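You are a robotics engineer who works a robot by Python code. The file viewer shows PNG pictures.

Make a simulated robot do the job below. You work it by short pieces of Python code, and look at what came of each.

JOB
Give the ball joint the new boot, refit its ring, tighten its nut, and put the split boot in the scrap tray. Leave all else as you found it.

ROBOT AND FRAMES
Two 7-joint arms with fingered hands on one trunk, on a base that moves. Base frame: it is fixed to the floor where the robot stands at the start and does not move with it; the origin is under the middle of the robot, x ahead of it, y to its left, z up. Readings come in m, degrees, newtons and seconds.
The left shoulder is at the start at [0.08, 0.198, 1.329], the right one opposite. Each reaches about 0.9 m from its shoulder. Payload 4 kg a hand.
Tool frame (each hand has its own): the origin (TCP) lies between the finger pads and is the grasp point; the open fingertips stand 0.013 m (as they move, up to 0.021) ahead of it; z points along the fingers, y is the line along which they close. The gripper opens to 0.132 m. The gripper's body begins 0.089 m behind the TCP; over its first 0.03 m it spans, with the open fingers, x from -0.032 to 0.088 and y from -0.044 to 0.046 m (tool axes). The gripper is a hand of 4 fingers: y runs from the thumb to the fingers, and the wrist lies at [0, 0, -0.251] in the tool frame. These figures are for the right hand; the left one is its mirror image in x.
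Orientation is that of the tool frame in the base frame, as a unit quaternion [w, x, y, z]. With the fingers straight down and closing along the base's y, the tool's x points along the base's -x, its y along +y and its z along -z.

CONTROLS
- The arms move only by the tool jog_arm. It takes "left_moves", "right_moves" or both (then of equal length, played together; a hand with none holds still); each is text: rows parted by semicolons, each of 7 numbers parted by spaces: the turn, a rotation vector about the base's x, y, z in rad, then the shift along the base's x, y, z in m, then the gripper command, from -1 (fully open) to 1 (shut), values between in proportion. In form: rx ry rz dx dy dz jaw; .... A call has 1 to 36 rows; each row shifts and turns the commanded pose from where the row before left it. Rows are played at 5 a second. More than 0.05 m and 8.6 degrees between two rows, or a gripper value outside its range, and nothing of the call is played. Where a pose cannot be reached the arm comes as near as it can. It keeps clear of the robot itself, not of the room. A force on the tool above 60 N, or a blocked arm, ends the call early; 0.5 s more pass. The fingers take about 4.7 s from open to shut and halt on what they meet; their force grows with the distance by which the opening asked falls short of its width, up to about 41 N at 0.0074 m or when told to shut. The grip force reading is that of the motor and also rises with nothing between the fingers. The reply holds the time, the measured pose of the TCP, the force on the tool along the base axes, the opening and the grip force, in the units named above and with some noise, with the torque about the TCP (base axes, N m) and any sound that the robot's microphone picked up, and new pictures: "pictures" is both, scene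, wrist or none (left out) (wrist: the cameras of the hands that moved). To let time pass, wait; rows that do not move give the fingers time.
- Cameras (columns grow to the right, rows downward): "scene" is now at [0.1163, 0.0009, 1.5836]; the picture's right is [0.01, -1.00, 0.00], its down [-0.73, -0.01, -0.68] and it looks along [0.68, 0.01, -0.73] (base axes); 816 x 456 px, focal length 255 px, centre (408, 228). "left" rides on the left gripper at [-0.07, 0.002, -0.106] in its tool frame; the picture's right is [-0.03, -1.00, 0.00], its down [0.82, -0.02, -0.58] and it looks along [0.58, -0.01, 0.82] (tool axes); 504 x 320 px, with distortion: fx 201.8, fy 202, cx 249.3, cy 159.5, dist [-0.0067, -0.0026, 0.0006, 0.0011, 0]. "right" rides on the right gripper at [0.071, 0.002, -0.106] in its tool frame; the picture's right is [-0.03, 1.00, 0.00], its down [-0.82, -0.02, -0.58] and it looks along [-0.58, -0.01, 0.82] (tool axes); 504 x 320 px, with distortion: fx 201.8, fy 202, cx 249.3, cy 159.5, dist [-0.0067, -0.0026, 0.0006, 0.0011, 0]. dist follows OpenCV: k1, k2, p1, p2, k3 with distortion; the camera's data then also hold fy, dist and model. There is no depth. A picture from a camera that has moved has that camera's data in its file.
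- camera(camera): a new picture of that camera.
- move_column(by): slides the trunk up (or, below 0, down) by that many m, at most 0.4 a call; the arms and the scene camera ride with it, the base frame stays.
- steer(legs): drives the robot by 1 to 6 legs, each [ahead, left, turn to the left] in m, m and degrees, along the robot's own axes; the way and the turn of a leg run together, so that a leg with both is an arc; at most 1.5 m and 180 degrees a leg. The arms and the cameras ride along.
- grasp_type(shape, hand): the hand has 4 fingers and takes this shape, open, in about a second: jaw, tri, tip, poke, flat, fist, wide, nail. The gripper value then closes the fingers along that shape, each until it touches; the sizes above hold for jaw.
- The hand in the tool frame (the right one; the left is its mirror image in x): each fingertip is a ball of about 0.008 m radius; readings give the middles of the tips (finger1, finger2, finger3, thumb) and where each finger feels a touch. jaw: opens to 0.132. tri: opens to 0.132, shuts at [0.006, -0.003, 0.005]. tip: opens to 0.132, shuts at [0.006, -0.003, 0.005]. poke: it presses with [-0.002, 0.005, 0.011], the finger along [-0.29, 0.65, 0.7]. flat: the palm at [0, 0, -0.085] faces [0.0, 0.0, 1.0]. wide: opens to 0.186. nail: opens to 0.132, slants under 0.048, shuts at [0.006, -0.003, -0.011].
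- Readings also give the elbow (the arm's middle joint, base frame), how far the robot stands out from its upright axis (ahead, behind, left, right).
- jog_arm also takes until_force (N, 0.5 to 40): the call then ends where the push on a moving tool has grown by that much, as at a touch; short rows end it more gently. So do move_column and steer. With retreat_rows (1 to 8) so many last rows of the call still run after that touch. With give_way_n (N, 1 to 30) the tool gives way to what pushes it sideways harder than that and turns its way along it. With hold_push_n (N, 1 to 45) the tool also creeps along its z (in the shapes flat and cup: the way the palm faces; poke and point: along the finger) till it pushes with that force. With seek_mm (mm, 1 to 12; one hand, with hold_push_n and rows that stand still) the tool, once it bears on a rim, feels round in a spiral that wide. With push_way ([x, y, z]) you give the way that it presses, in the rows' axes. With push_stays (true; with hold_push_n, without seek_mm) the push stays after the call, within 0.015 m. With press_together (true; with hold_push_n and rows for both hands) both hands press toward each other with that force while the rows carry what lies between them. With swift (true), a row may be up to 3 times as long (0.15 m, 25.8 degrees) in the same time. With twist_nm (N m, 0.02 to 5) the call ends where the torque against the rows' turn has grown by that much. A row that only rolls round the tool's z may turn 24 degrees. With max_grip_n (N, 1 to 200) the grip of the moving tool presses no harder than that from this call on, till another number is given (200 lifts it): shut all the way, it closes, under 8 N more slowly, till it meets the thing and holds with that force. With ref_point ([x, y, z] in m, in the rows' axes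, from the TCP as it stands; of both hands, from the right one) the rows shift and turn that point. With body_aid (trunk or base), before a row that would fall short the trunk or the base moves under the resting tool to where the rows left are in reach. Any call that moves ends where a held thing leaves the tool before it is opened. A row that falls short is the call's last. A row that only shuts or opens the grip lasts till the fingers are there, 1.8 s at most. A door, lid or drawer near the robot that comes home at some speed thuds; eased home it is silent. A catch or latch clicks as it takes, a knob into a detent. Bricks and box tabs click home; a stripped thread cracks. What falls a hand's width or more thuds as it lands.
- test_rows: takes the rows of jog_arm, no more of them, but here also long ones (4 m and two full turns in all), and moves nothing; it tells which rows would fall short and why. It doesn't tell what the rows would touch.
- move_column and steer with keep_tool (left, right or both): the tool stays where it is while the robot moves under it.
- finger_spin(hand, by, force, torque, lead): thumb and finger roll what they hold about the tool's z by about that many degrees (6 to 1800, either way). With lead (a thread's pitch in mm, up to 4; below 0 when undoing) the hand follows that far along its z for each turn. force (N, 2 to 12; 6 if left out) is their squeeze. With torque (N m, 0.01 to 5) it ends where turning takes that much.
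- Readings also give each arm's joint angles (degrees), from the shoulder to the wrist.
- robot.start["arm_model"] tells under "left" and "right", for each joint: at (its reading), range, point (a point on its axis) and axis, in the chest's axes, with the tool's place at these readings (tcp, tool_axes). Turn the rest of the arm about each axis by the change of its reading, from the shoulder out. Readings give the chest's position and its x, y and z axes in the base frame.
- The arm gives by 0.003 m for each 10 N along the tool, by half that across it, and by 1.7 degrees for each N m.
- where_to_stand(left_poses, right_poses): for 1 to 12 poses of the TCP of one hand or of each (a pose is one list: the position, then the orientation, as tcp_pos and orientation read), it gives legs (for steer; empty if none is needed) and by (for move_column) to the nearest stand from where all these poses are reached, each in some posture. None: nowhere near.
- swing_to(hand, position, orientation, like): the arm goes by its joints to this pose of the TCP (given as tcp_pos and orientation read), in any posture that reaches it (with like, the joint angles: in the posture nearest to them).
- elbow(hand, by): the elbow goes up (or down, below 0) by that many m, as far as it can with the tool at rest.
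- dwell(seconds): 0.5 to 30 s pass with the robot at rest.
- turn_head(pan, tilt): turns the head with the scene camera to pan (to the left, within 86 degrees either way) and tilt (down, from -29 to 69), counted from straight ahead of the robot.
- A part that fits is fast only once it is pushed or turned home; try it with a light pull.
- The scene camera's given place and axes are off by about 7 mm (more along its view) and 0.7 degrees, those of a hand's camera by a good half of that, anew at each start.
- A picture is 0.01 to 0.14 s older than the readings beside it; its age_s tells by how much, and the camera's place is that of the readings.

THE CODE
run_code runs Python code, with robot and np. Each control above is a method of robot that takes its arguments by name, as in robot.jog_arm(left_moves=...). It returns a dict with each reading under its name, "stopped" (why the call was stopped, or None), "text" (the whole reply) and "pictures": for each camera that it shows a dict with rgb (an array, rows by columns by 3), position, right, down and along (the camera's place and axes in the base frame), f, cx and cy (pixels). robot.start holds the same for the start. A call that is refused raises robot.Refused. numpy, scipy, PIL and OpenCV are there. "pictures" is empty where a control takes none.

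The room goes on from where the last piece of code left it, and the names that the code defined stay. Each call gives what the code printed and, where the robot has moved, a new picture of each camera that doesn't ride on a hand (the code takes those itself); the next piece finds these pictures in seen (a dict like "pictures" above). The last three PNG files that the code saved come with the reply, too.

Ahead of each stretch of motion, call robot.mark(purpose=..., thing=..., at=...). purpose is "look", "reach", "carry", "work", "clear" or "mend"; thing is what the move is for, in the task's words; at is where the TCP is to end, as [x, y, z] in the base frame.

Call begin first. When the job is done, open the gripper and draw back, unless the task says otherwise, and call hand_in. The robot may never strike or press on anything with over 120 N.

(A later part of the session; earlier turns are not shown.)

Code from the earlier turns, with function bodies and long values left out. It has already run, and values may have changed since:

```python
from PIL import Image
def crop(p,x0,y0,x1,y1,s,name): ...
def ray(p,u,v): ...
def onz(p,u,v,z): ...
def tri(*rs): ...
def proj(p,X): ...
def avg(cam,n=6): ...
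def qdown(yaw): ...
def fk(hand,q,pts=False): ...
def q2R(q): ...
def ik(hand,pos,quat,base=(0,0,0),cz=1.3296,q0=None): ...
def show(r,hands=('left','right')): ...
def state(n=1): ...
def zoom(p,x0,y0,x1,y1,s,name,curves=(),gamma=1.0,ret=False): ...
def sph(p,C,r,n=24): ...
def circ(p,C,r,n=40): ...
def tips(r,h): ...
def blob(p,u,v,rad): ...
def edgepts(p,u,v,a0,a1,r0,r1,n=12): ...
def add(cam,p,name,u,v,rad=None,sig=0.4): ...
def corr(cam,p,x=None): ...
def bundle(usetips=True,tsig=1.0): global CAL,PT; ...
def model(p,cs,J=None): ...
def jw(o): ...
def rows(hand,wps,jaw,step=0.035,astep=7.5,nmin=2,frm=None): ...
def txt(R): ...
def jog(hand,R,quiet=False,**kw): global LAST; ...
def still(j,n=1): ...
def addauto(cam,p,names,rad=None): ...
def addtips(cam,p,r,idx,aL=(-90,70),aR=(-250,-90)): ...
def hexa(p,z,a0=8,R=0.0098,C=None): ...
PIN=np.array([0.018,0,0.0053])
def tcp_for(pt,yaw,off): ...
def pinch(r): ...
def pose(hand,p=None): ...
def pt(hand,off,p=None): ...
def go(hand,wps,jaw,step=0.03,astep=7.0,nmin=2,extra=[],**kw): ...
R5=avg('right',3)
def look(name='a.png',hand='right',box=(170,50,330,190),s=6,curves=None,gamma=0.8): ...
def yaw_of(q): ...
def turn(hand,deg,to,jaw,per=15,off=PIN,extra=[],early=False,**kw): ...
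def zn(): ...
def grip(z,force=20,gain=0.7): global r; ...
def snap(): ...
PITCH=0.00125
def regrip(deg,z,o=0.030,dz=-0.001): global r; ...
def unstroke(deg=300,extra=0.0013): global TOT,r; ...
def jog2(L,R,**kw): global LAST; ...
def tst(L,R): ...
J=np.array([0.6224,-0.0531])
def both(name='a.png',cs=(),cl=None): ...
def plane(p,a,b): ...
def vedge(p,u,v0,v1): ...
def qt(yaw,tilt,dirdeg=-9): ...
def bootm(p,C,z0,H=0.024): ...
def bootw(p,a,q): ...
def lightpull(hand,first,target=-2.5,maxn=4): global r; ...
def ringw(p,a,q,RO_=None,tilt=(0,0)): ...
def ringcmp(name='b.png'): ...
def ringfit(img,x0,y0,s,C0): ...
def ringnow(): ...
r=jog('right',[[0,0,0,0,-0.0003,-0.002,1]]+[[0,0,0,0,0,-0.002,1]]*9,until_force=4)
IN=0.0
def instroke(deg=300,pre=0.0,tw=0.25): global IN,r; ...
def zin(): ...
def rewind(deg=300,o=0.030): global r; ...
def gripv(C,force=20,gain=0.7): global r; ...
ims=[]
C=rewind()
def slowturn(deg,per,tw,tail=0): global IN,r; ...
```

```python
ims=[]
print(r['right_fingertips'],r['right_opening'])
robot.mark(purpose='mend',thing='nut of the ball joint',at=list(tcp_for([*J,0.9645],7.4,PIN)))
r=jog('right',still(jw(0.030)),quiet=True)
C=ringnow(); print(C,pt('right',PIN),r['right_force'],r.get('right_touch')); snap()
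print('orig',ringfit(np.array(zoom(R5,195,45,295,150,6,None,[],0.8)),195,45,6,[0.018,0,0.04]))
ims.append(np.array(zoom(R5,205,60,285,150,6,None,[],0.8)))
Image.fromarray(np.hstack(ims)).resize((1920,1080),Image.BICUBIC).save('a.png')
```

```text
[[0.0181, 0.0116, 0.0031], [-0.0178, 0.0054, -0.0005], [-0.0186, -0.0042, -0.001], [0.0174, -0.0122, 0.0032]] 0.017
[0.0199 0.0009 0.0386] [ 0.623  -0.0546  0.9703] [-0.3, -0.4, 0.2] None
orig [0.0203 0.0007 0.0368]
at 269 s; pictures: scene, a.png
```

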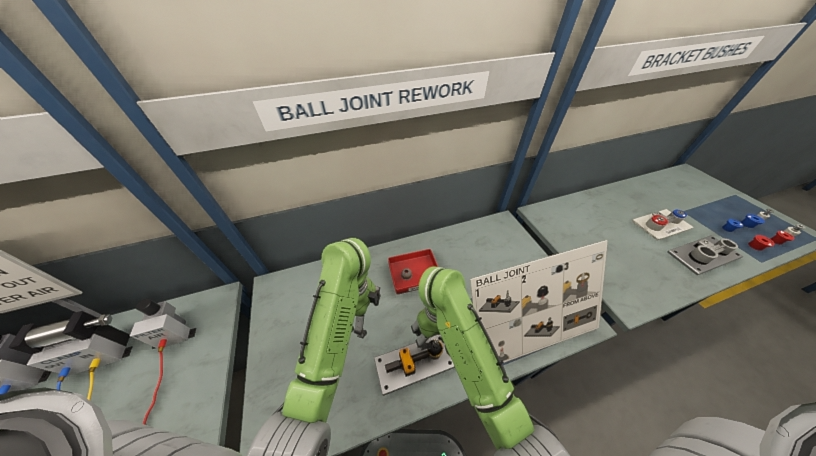

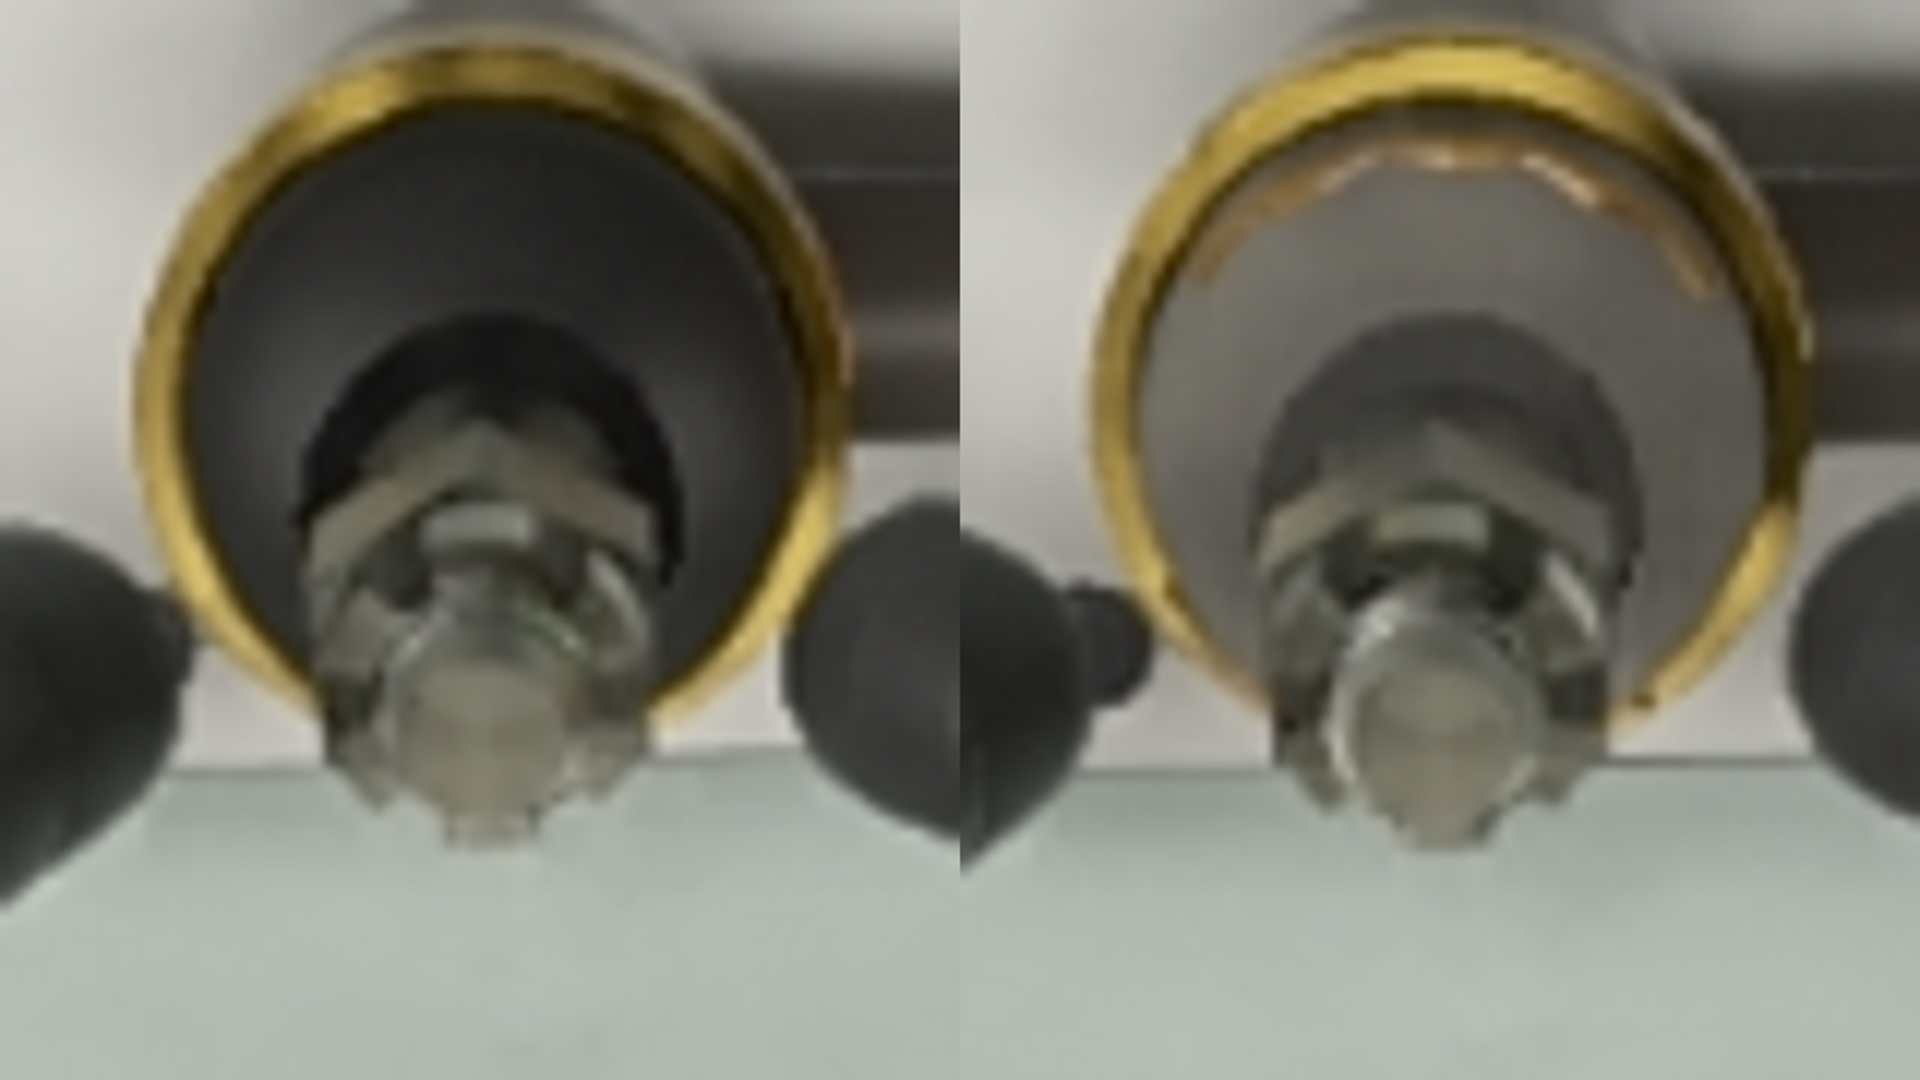

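```python
ims=[]
a,q=pose('right'); d=q2R(q).apply((C-[0.0183,0.0002,0])*[0.7,0.7,0])
r=jog('right',[[0,0,0,d[0]/2,d[1]/2,-0.003,jw(0.030)]]*2,quiet=True)
print(pt('right',PIN),ringnow(),r.get('right_touch'))
r=jog('right',still(1),max_grip_n=30,quiet=True); print(pt('right',PIN),ringnow(),r['right_force'],r.get('right_touch'),r['right_fingertips']); snap()
slowturn(120,3.4,0.13); snap(); print(ringnow(),r['right_fingertips'])
Image.fromarray(np.hstack(ims)).resize((1440,810),Image.BICUBIC).save('a.png')
```

```text
[ 0.6217 -0.0546  0.9634] [0.0191 0.0004 0.0315] None
[ 0.6214 -0.0539  0.9623] [0.0191 0.0007 0.0299] [-0.2, -0.7, 0.5] [[0.0175, 0.0087, 0.0045], None, None, [0.0189, -0.0075, 0.0042]] [[0.0179, 0.0127, 0.0042], [-0.0185, 0.0036, 0.0036], [-0.0177, -0.0059, 0.0041], [0.0181, -0.0132, 0.0041]]
IN 1432 stopped in row 17 (right hand): the torque grew by the amount asked; the commanded pose is now the measured one yaw -44.8 [ 0.6212 -0.0546  0.9626] [-0.2 -0.2 -0.2] [0.02, -0.01, 0.1] tz 0.095 None [[0.0174, 0.0083, 0.0043], None, None, [0.0177, -0.0076, 0.0039]]
[0.0186 0.0009 0.0312] [[0.0179, 0.0127, 0.0042], [-0.0185, 0.0036, 0.0036], [-0.0177, -0.0059, 0.0041], [0.0169, -0.0134, 0.0038]]
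at 276 s; pictures: scene, a.png
```

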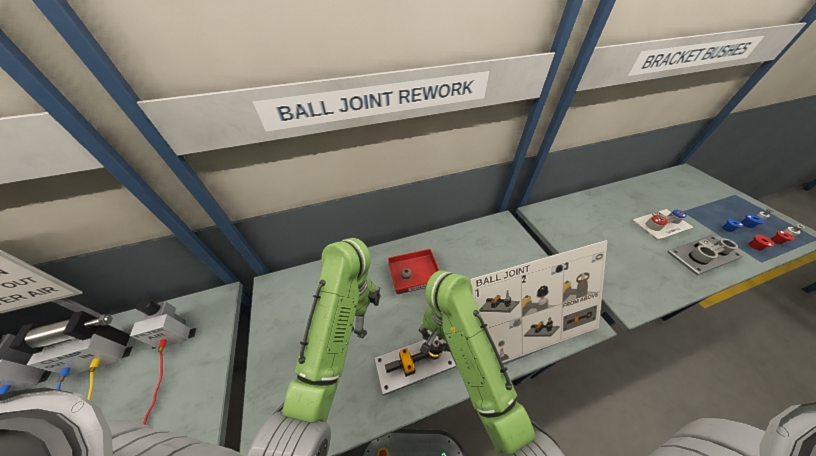

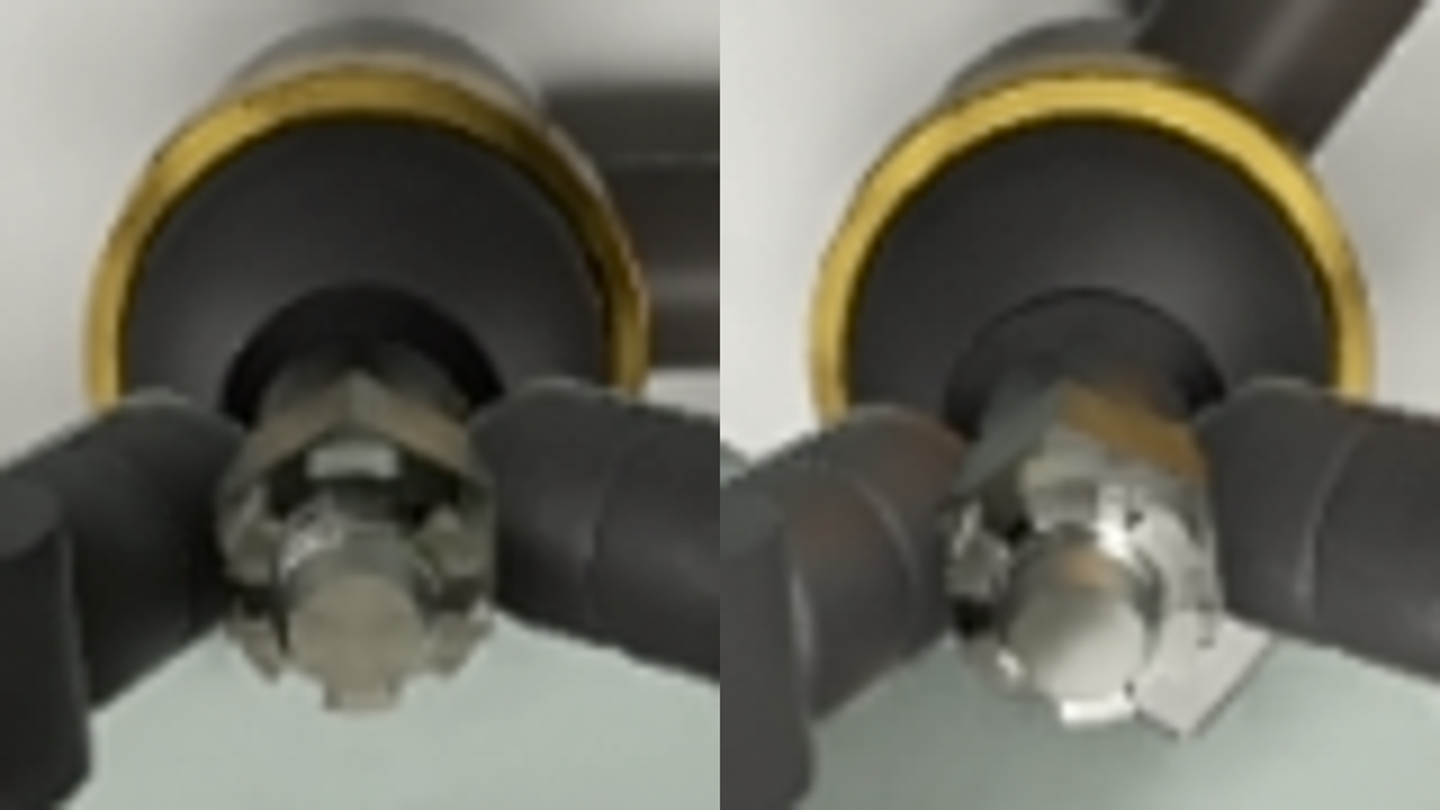

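```python
ims=[]; snap()
tz=slowturn(8,2,0.2,tail=2); snap(); print(r['right_fingertips'],r['right_gripper_force'])
Image.fromarray(np.hstack(ims)).resize((1440,810),Image.BICUBIC).save('a.png')
```

```text
IN 1440 None yaw -52.7 [ 0.6203 -0.0544  0.9614] [-0.01 -1.46 -0.05] [-0.01, 0.02, 0.16] tz 0.144 None [[0.0181, 0.0091, 0.004], None, None, [0.019, -0.0082, 0.0034]]
[[0.0179, 0.0127, 0.0042], [-0.0185, 0.0036, 0.0036], [-0.0177, -0.0059, 0.0041], [0.0185, -0.0136, 0.0044]] 30.5
at 278 s; pictures: scene, a.png
```

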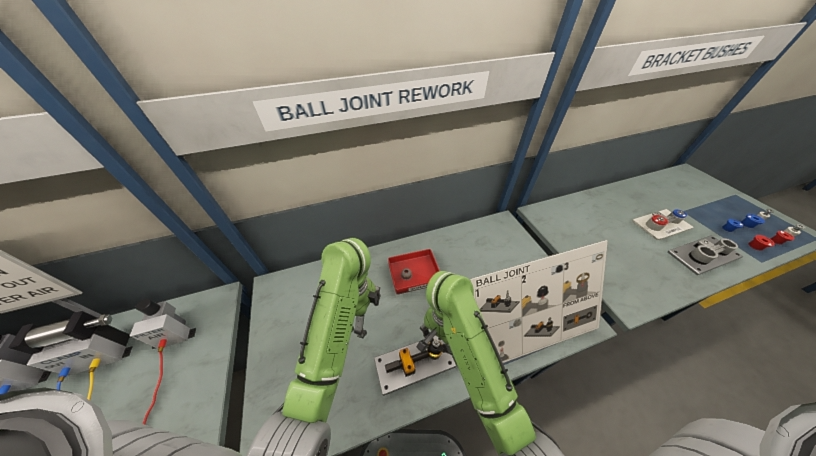

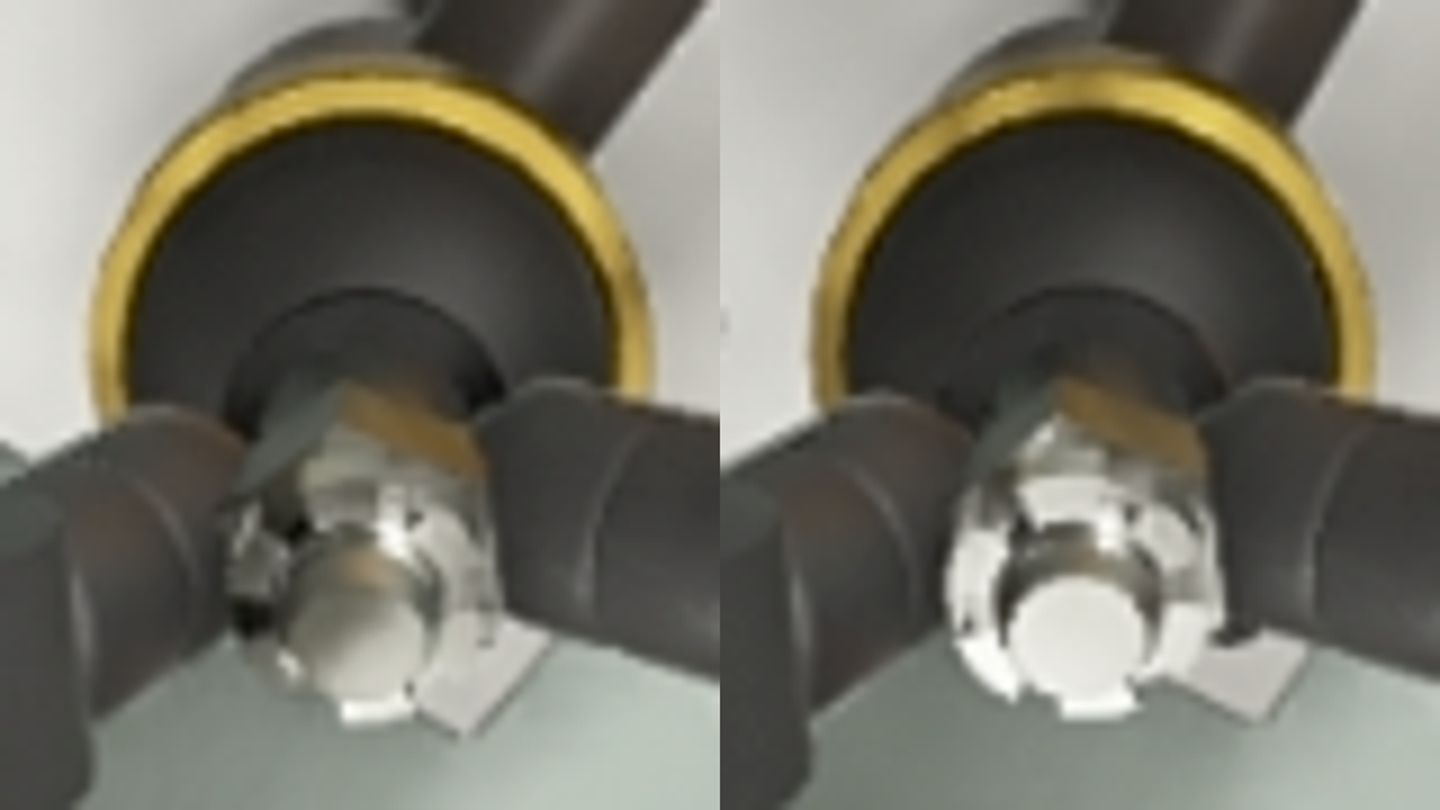

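```python
ims=[ims[-1]]
tz=slowturn(9,1.8,0.18,tail=2); snap(); print(r['right_fingertips'],r['right_gripper_force'])
Image.fromarray(np.hstack(ims)).resize((1440,810),Image.BICUBIC).save('a.png')
```

```text
IN 1448 None yaw -61.4 [ 0.6217 -0.0534  0.9614] [-0.83 -1.07 -0.31] [-0.03, -0.05, 0.21] tz 0.188 None [[0.0185, 0.0088, 0.0037], None, None, [0.0177, -0.0083, 0.0038]]
[[0.0179, 0.0127, 0.0042], [-0.0185, 0.0036, 0.0036], [-0.0177, -0.0059, 0.0041], [0.0185, -0.0136, 0.0044]] 30.2
at 280 s; pictures: scene, a.png
```

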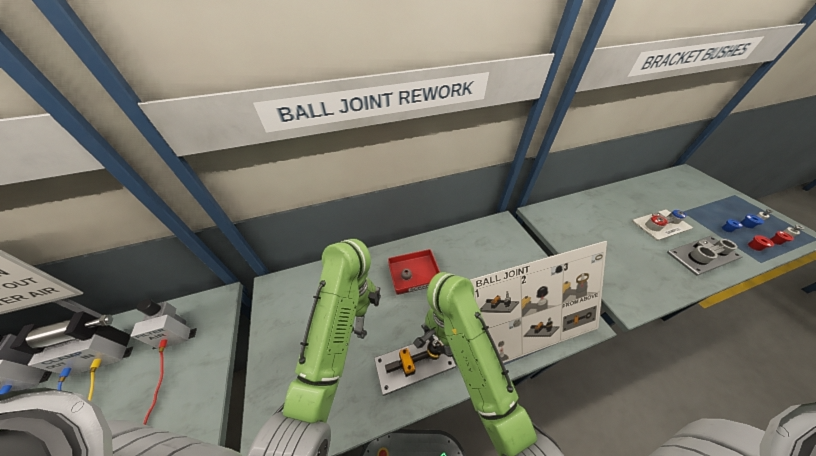

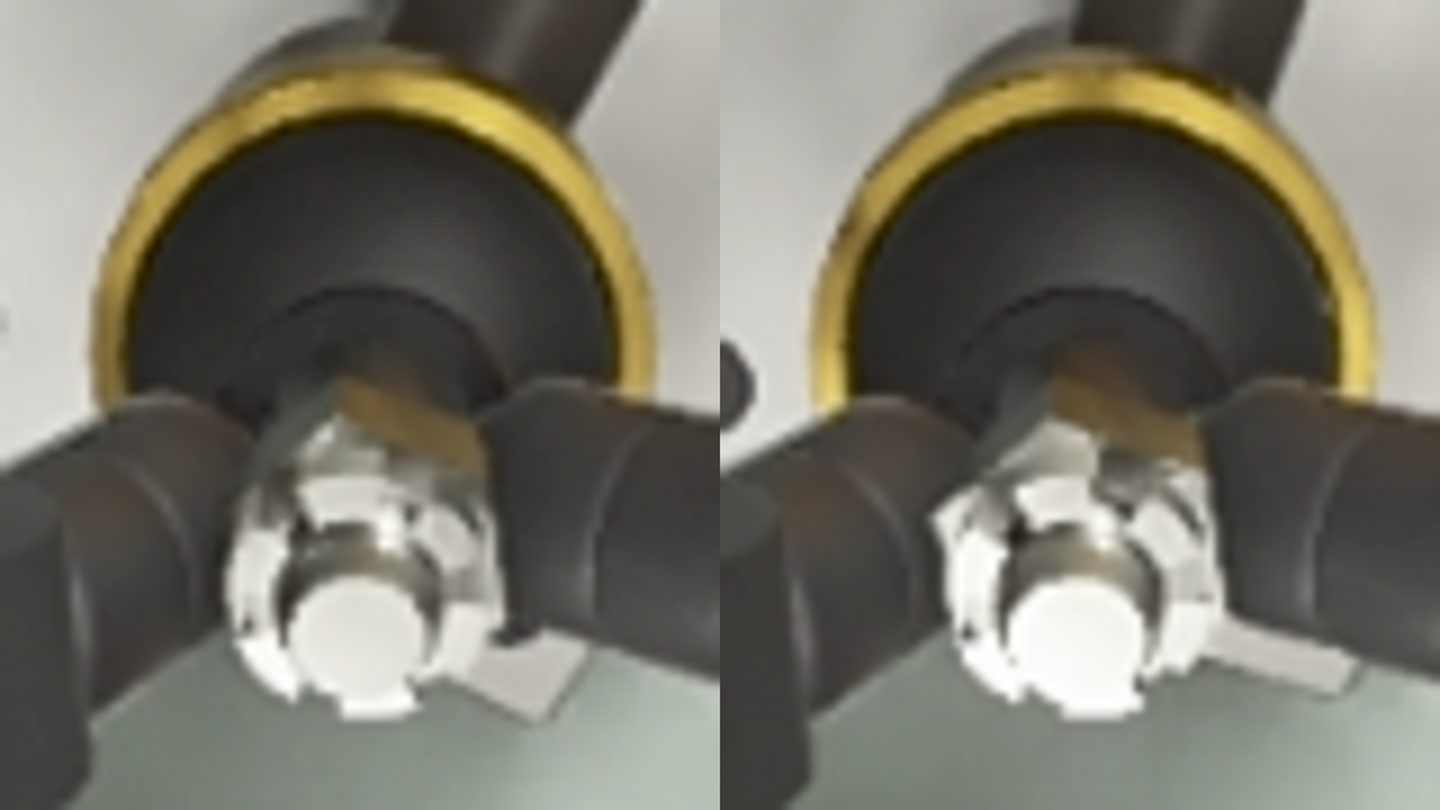

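```python
ims=[ims[-1]]
tz=slowturn(9,1.8,0.18,tail=2); snap(); print(r['right_fingertips'],r['right_gripper_force'])
Image.fromarray(np.hstack(ims)).resize((1440,810),Image.BICUBIC).save('a.png')
```

```text
IN 1457 None yaw -70.1 [ 0.6206 -0.0531  0.9619] [-1.18 -0.58  0.12] [-0.07, -0.01, 0.39] tz 0.367 None [[0.0166, 0.01, 0.004], None, None, [0.0176, -0.0089, 0.0041]]
[[0.0179, 0.0138, 0.0037], [-0.0185, 0.0036, 0.0036], [-0.0177, -0.0059, 0.0041], [0.017, -0.0129, 0.0047]] 29.9
at 283 s; pictures: scene, a.png
```

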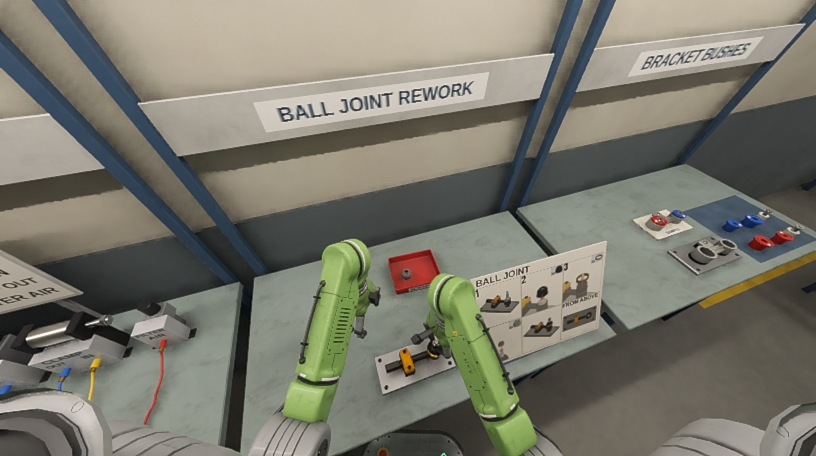

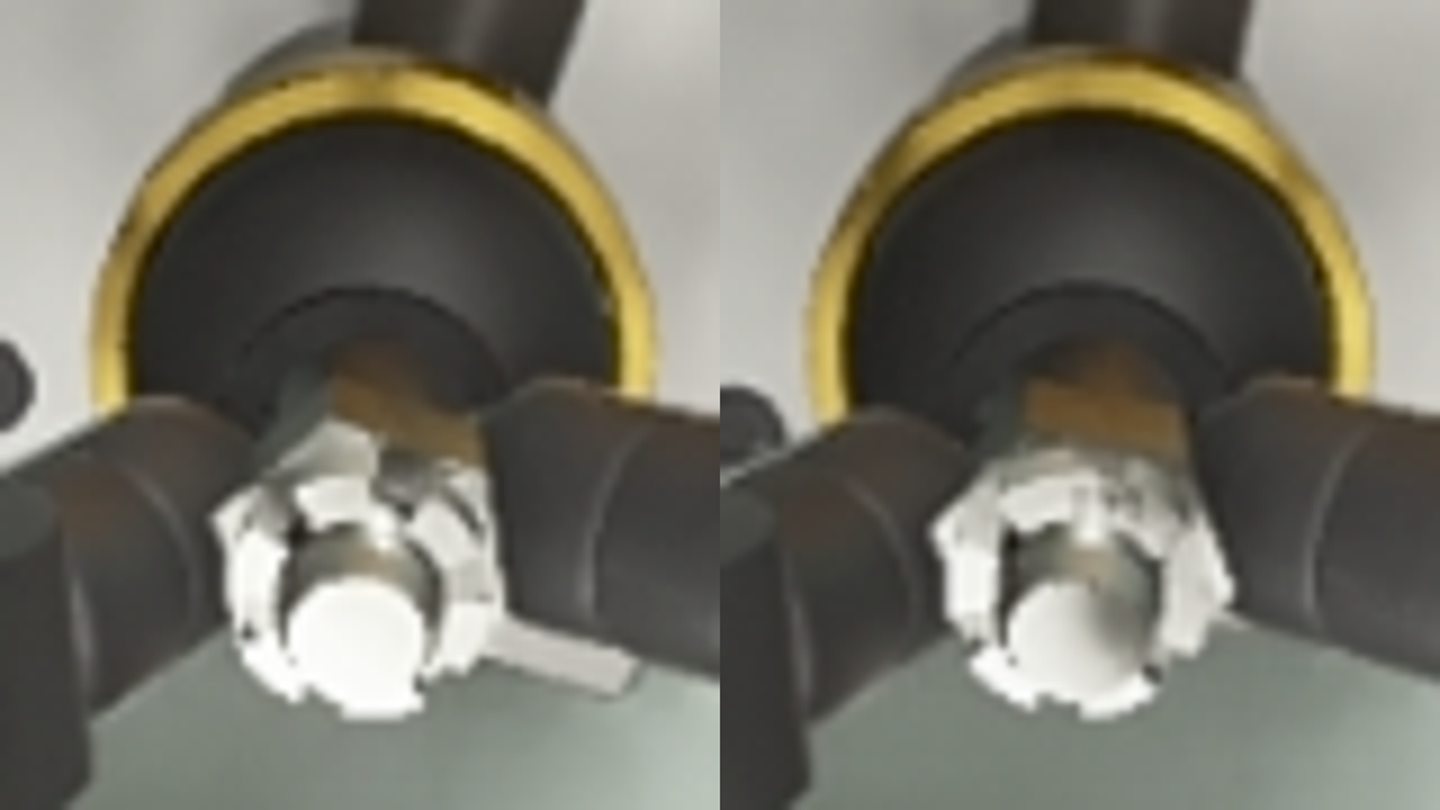

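```python
END=np.array([0.575,-0.11,1.05])
robot.mark(purpose='clear',thing='nut of the ball joint',at=list(END))
r=jog('right',still(jw(0.04)),quiet=True); print(r.get('right_touch'),r.get('heard'))
ims=[];snap()
a,q=pose('right')
R=rows('right',[(a+[0,0,0.045],q),(a+[-0.012,-0.012,0.07],q),(END,q)],jw(0.07),step=0.02,frm=(a,q))
t=robot.test_rows(right_moves=txt(R))['text'];print(t[:300])
if not t.startswith('every'):
    END=np.array([0.60,-0.085,1.055]); robot.mark(purpose='clear',thing='nut of the ball joint',at=list(END))
    R=rows('right',[(a+[0,0,0.05],q),(END,q)],jw(0.07),step=0.02,frm=(a,q));t=robot.test_rows(right_moves=txt(R))['text'];print(t[:300])
if t.startswith('every'): r=jog('right',R)
Image.fromarray(ims[0]).save('c.png')
look('a.png','right',(0,0,504,320),2.5);look('b.png','left',(150,50,504,320),3.5);
```

```text
None None
every row is in reach
right fingertips at the last pose, as now bent (base frame): [[0.595, -0.085, 1.045], [0.606, -0.119, 1.045], [0.555, -0.136, 1.045], [0.542, -0.102, 1.045]]
stopped: None t 287.2
right tcp_pos=[0.5744, -0.1117, 1.0505] orientation=[0.002, 0.579, 0.815, -0.002] force=[-0.3, -0.2, 0.4] ft_torque=[-0.01, 0.01, -0.04] opening=0.0683 gripper_force=0.2 joint angles=[-17.6, -55.2, 79.6, 91.9, 111.2, 157.5, 97.9]
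   right joints allow a turn about the tool's z of : [80.0, -280.0]
 tips [[0.0177, 0.0421, 0.0048], [-0.0181, 0.0428, 0.005], [-0.0181, -0.0422, 0.0052], [0.0191, -0.0433, 0.0056]]
at 287 s; pictures: scene, c.png, a.png, b.png
```

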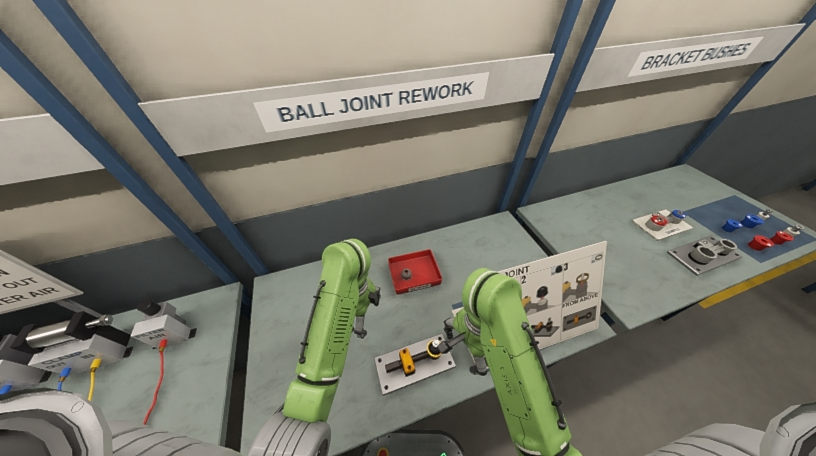

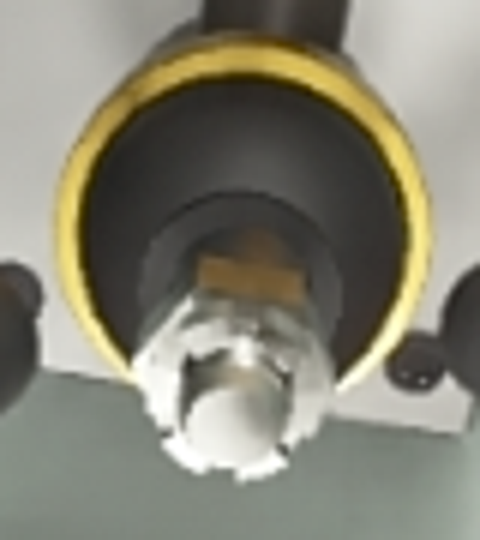

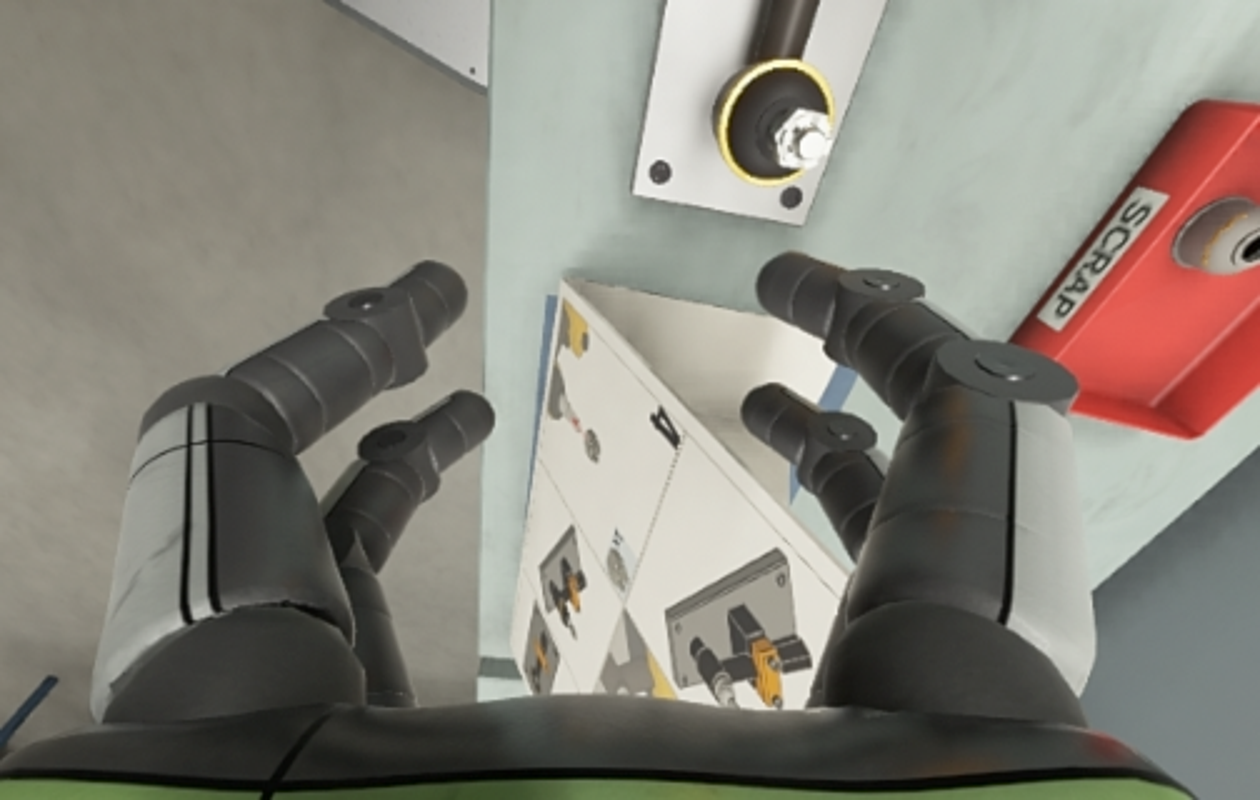

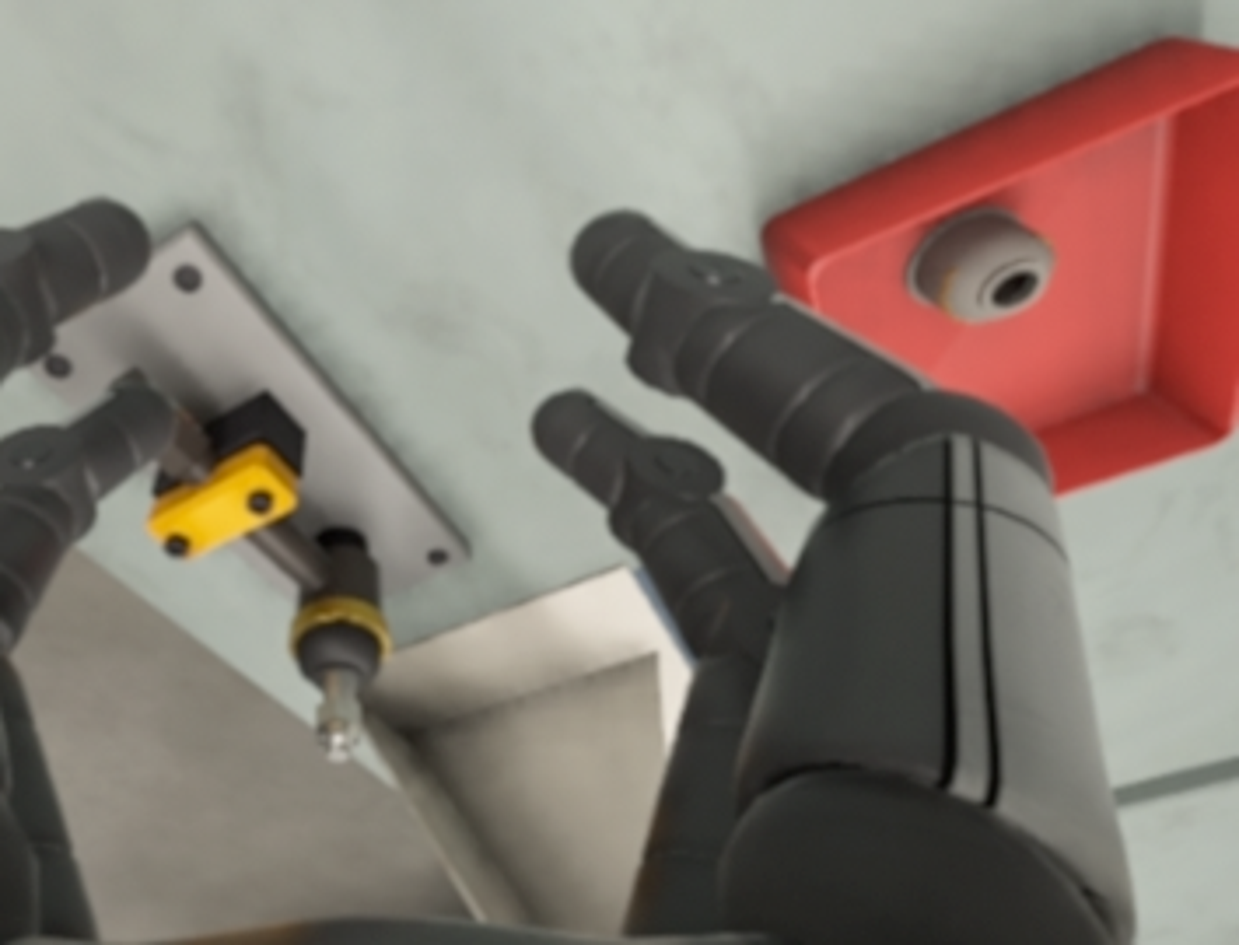

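Request:
hand_in()

```text
Handed in.
```

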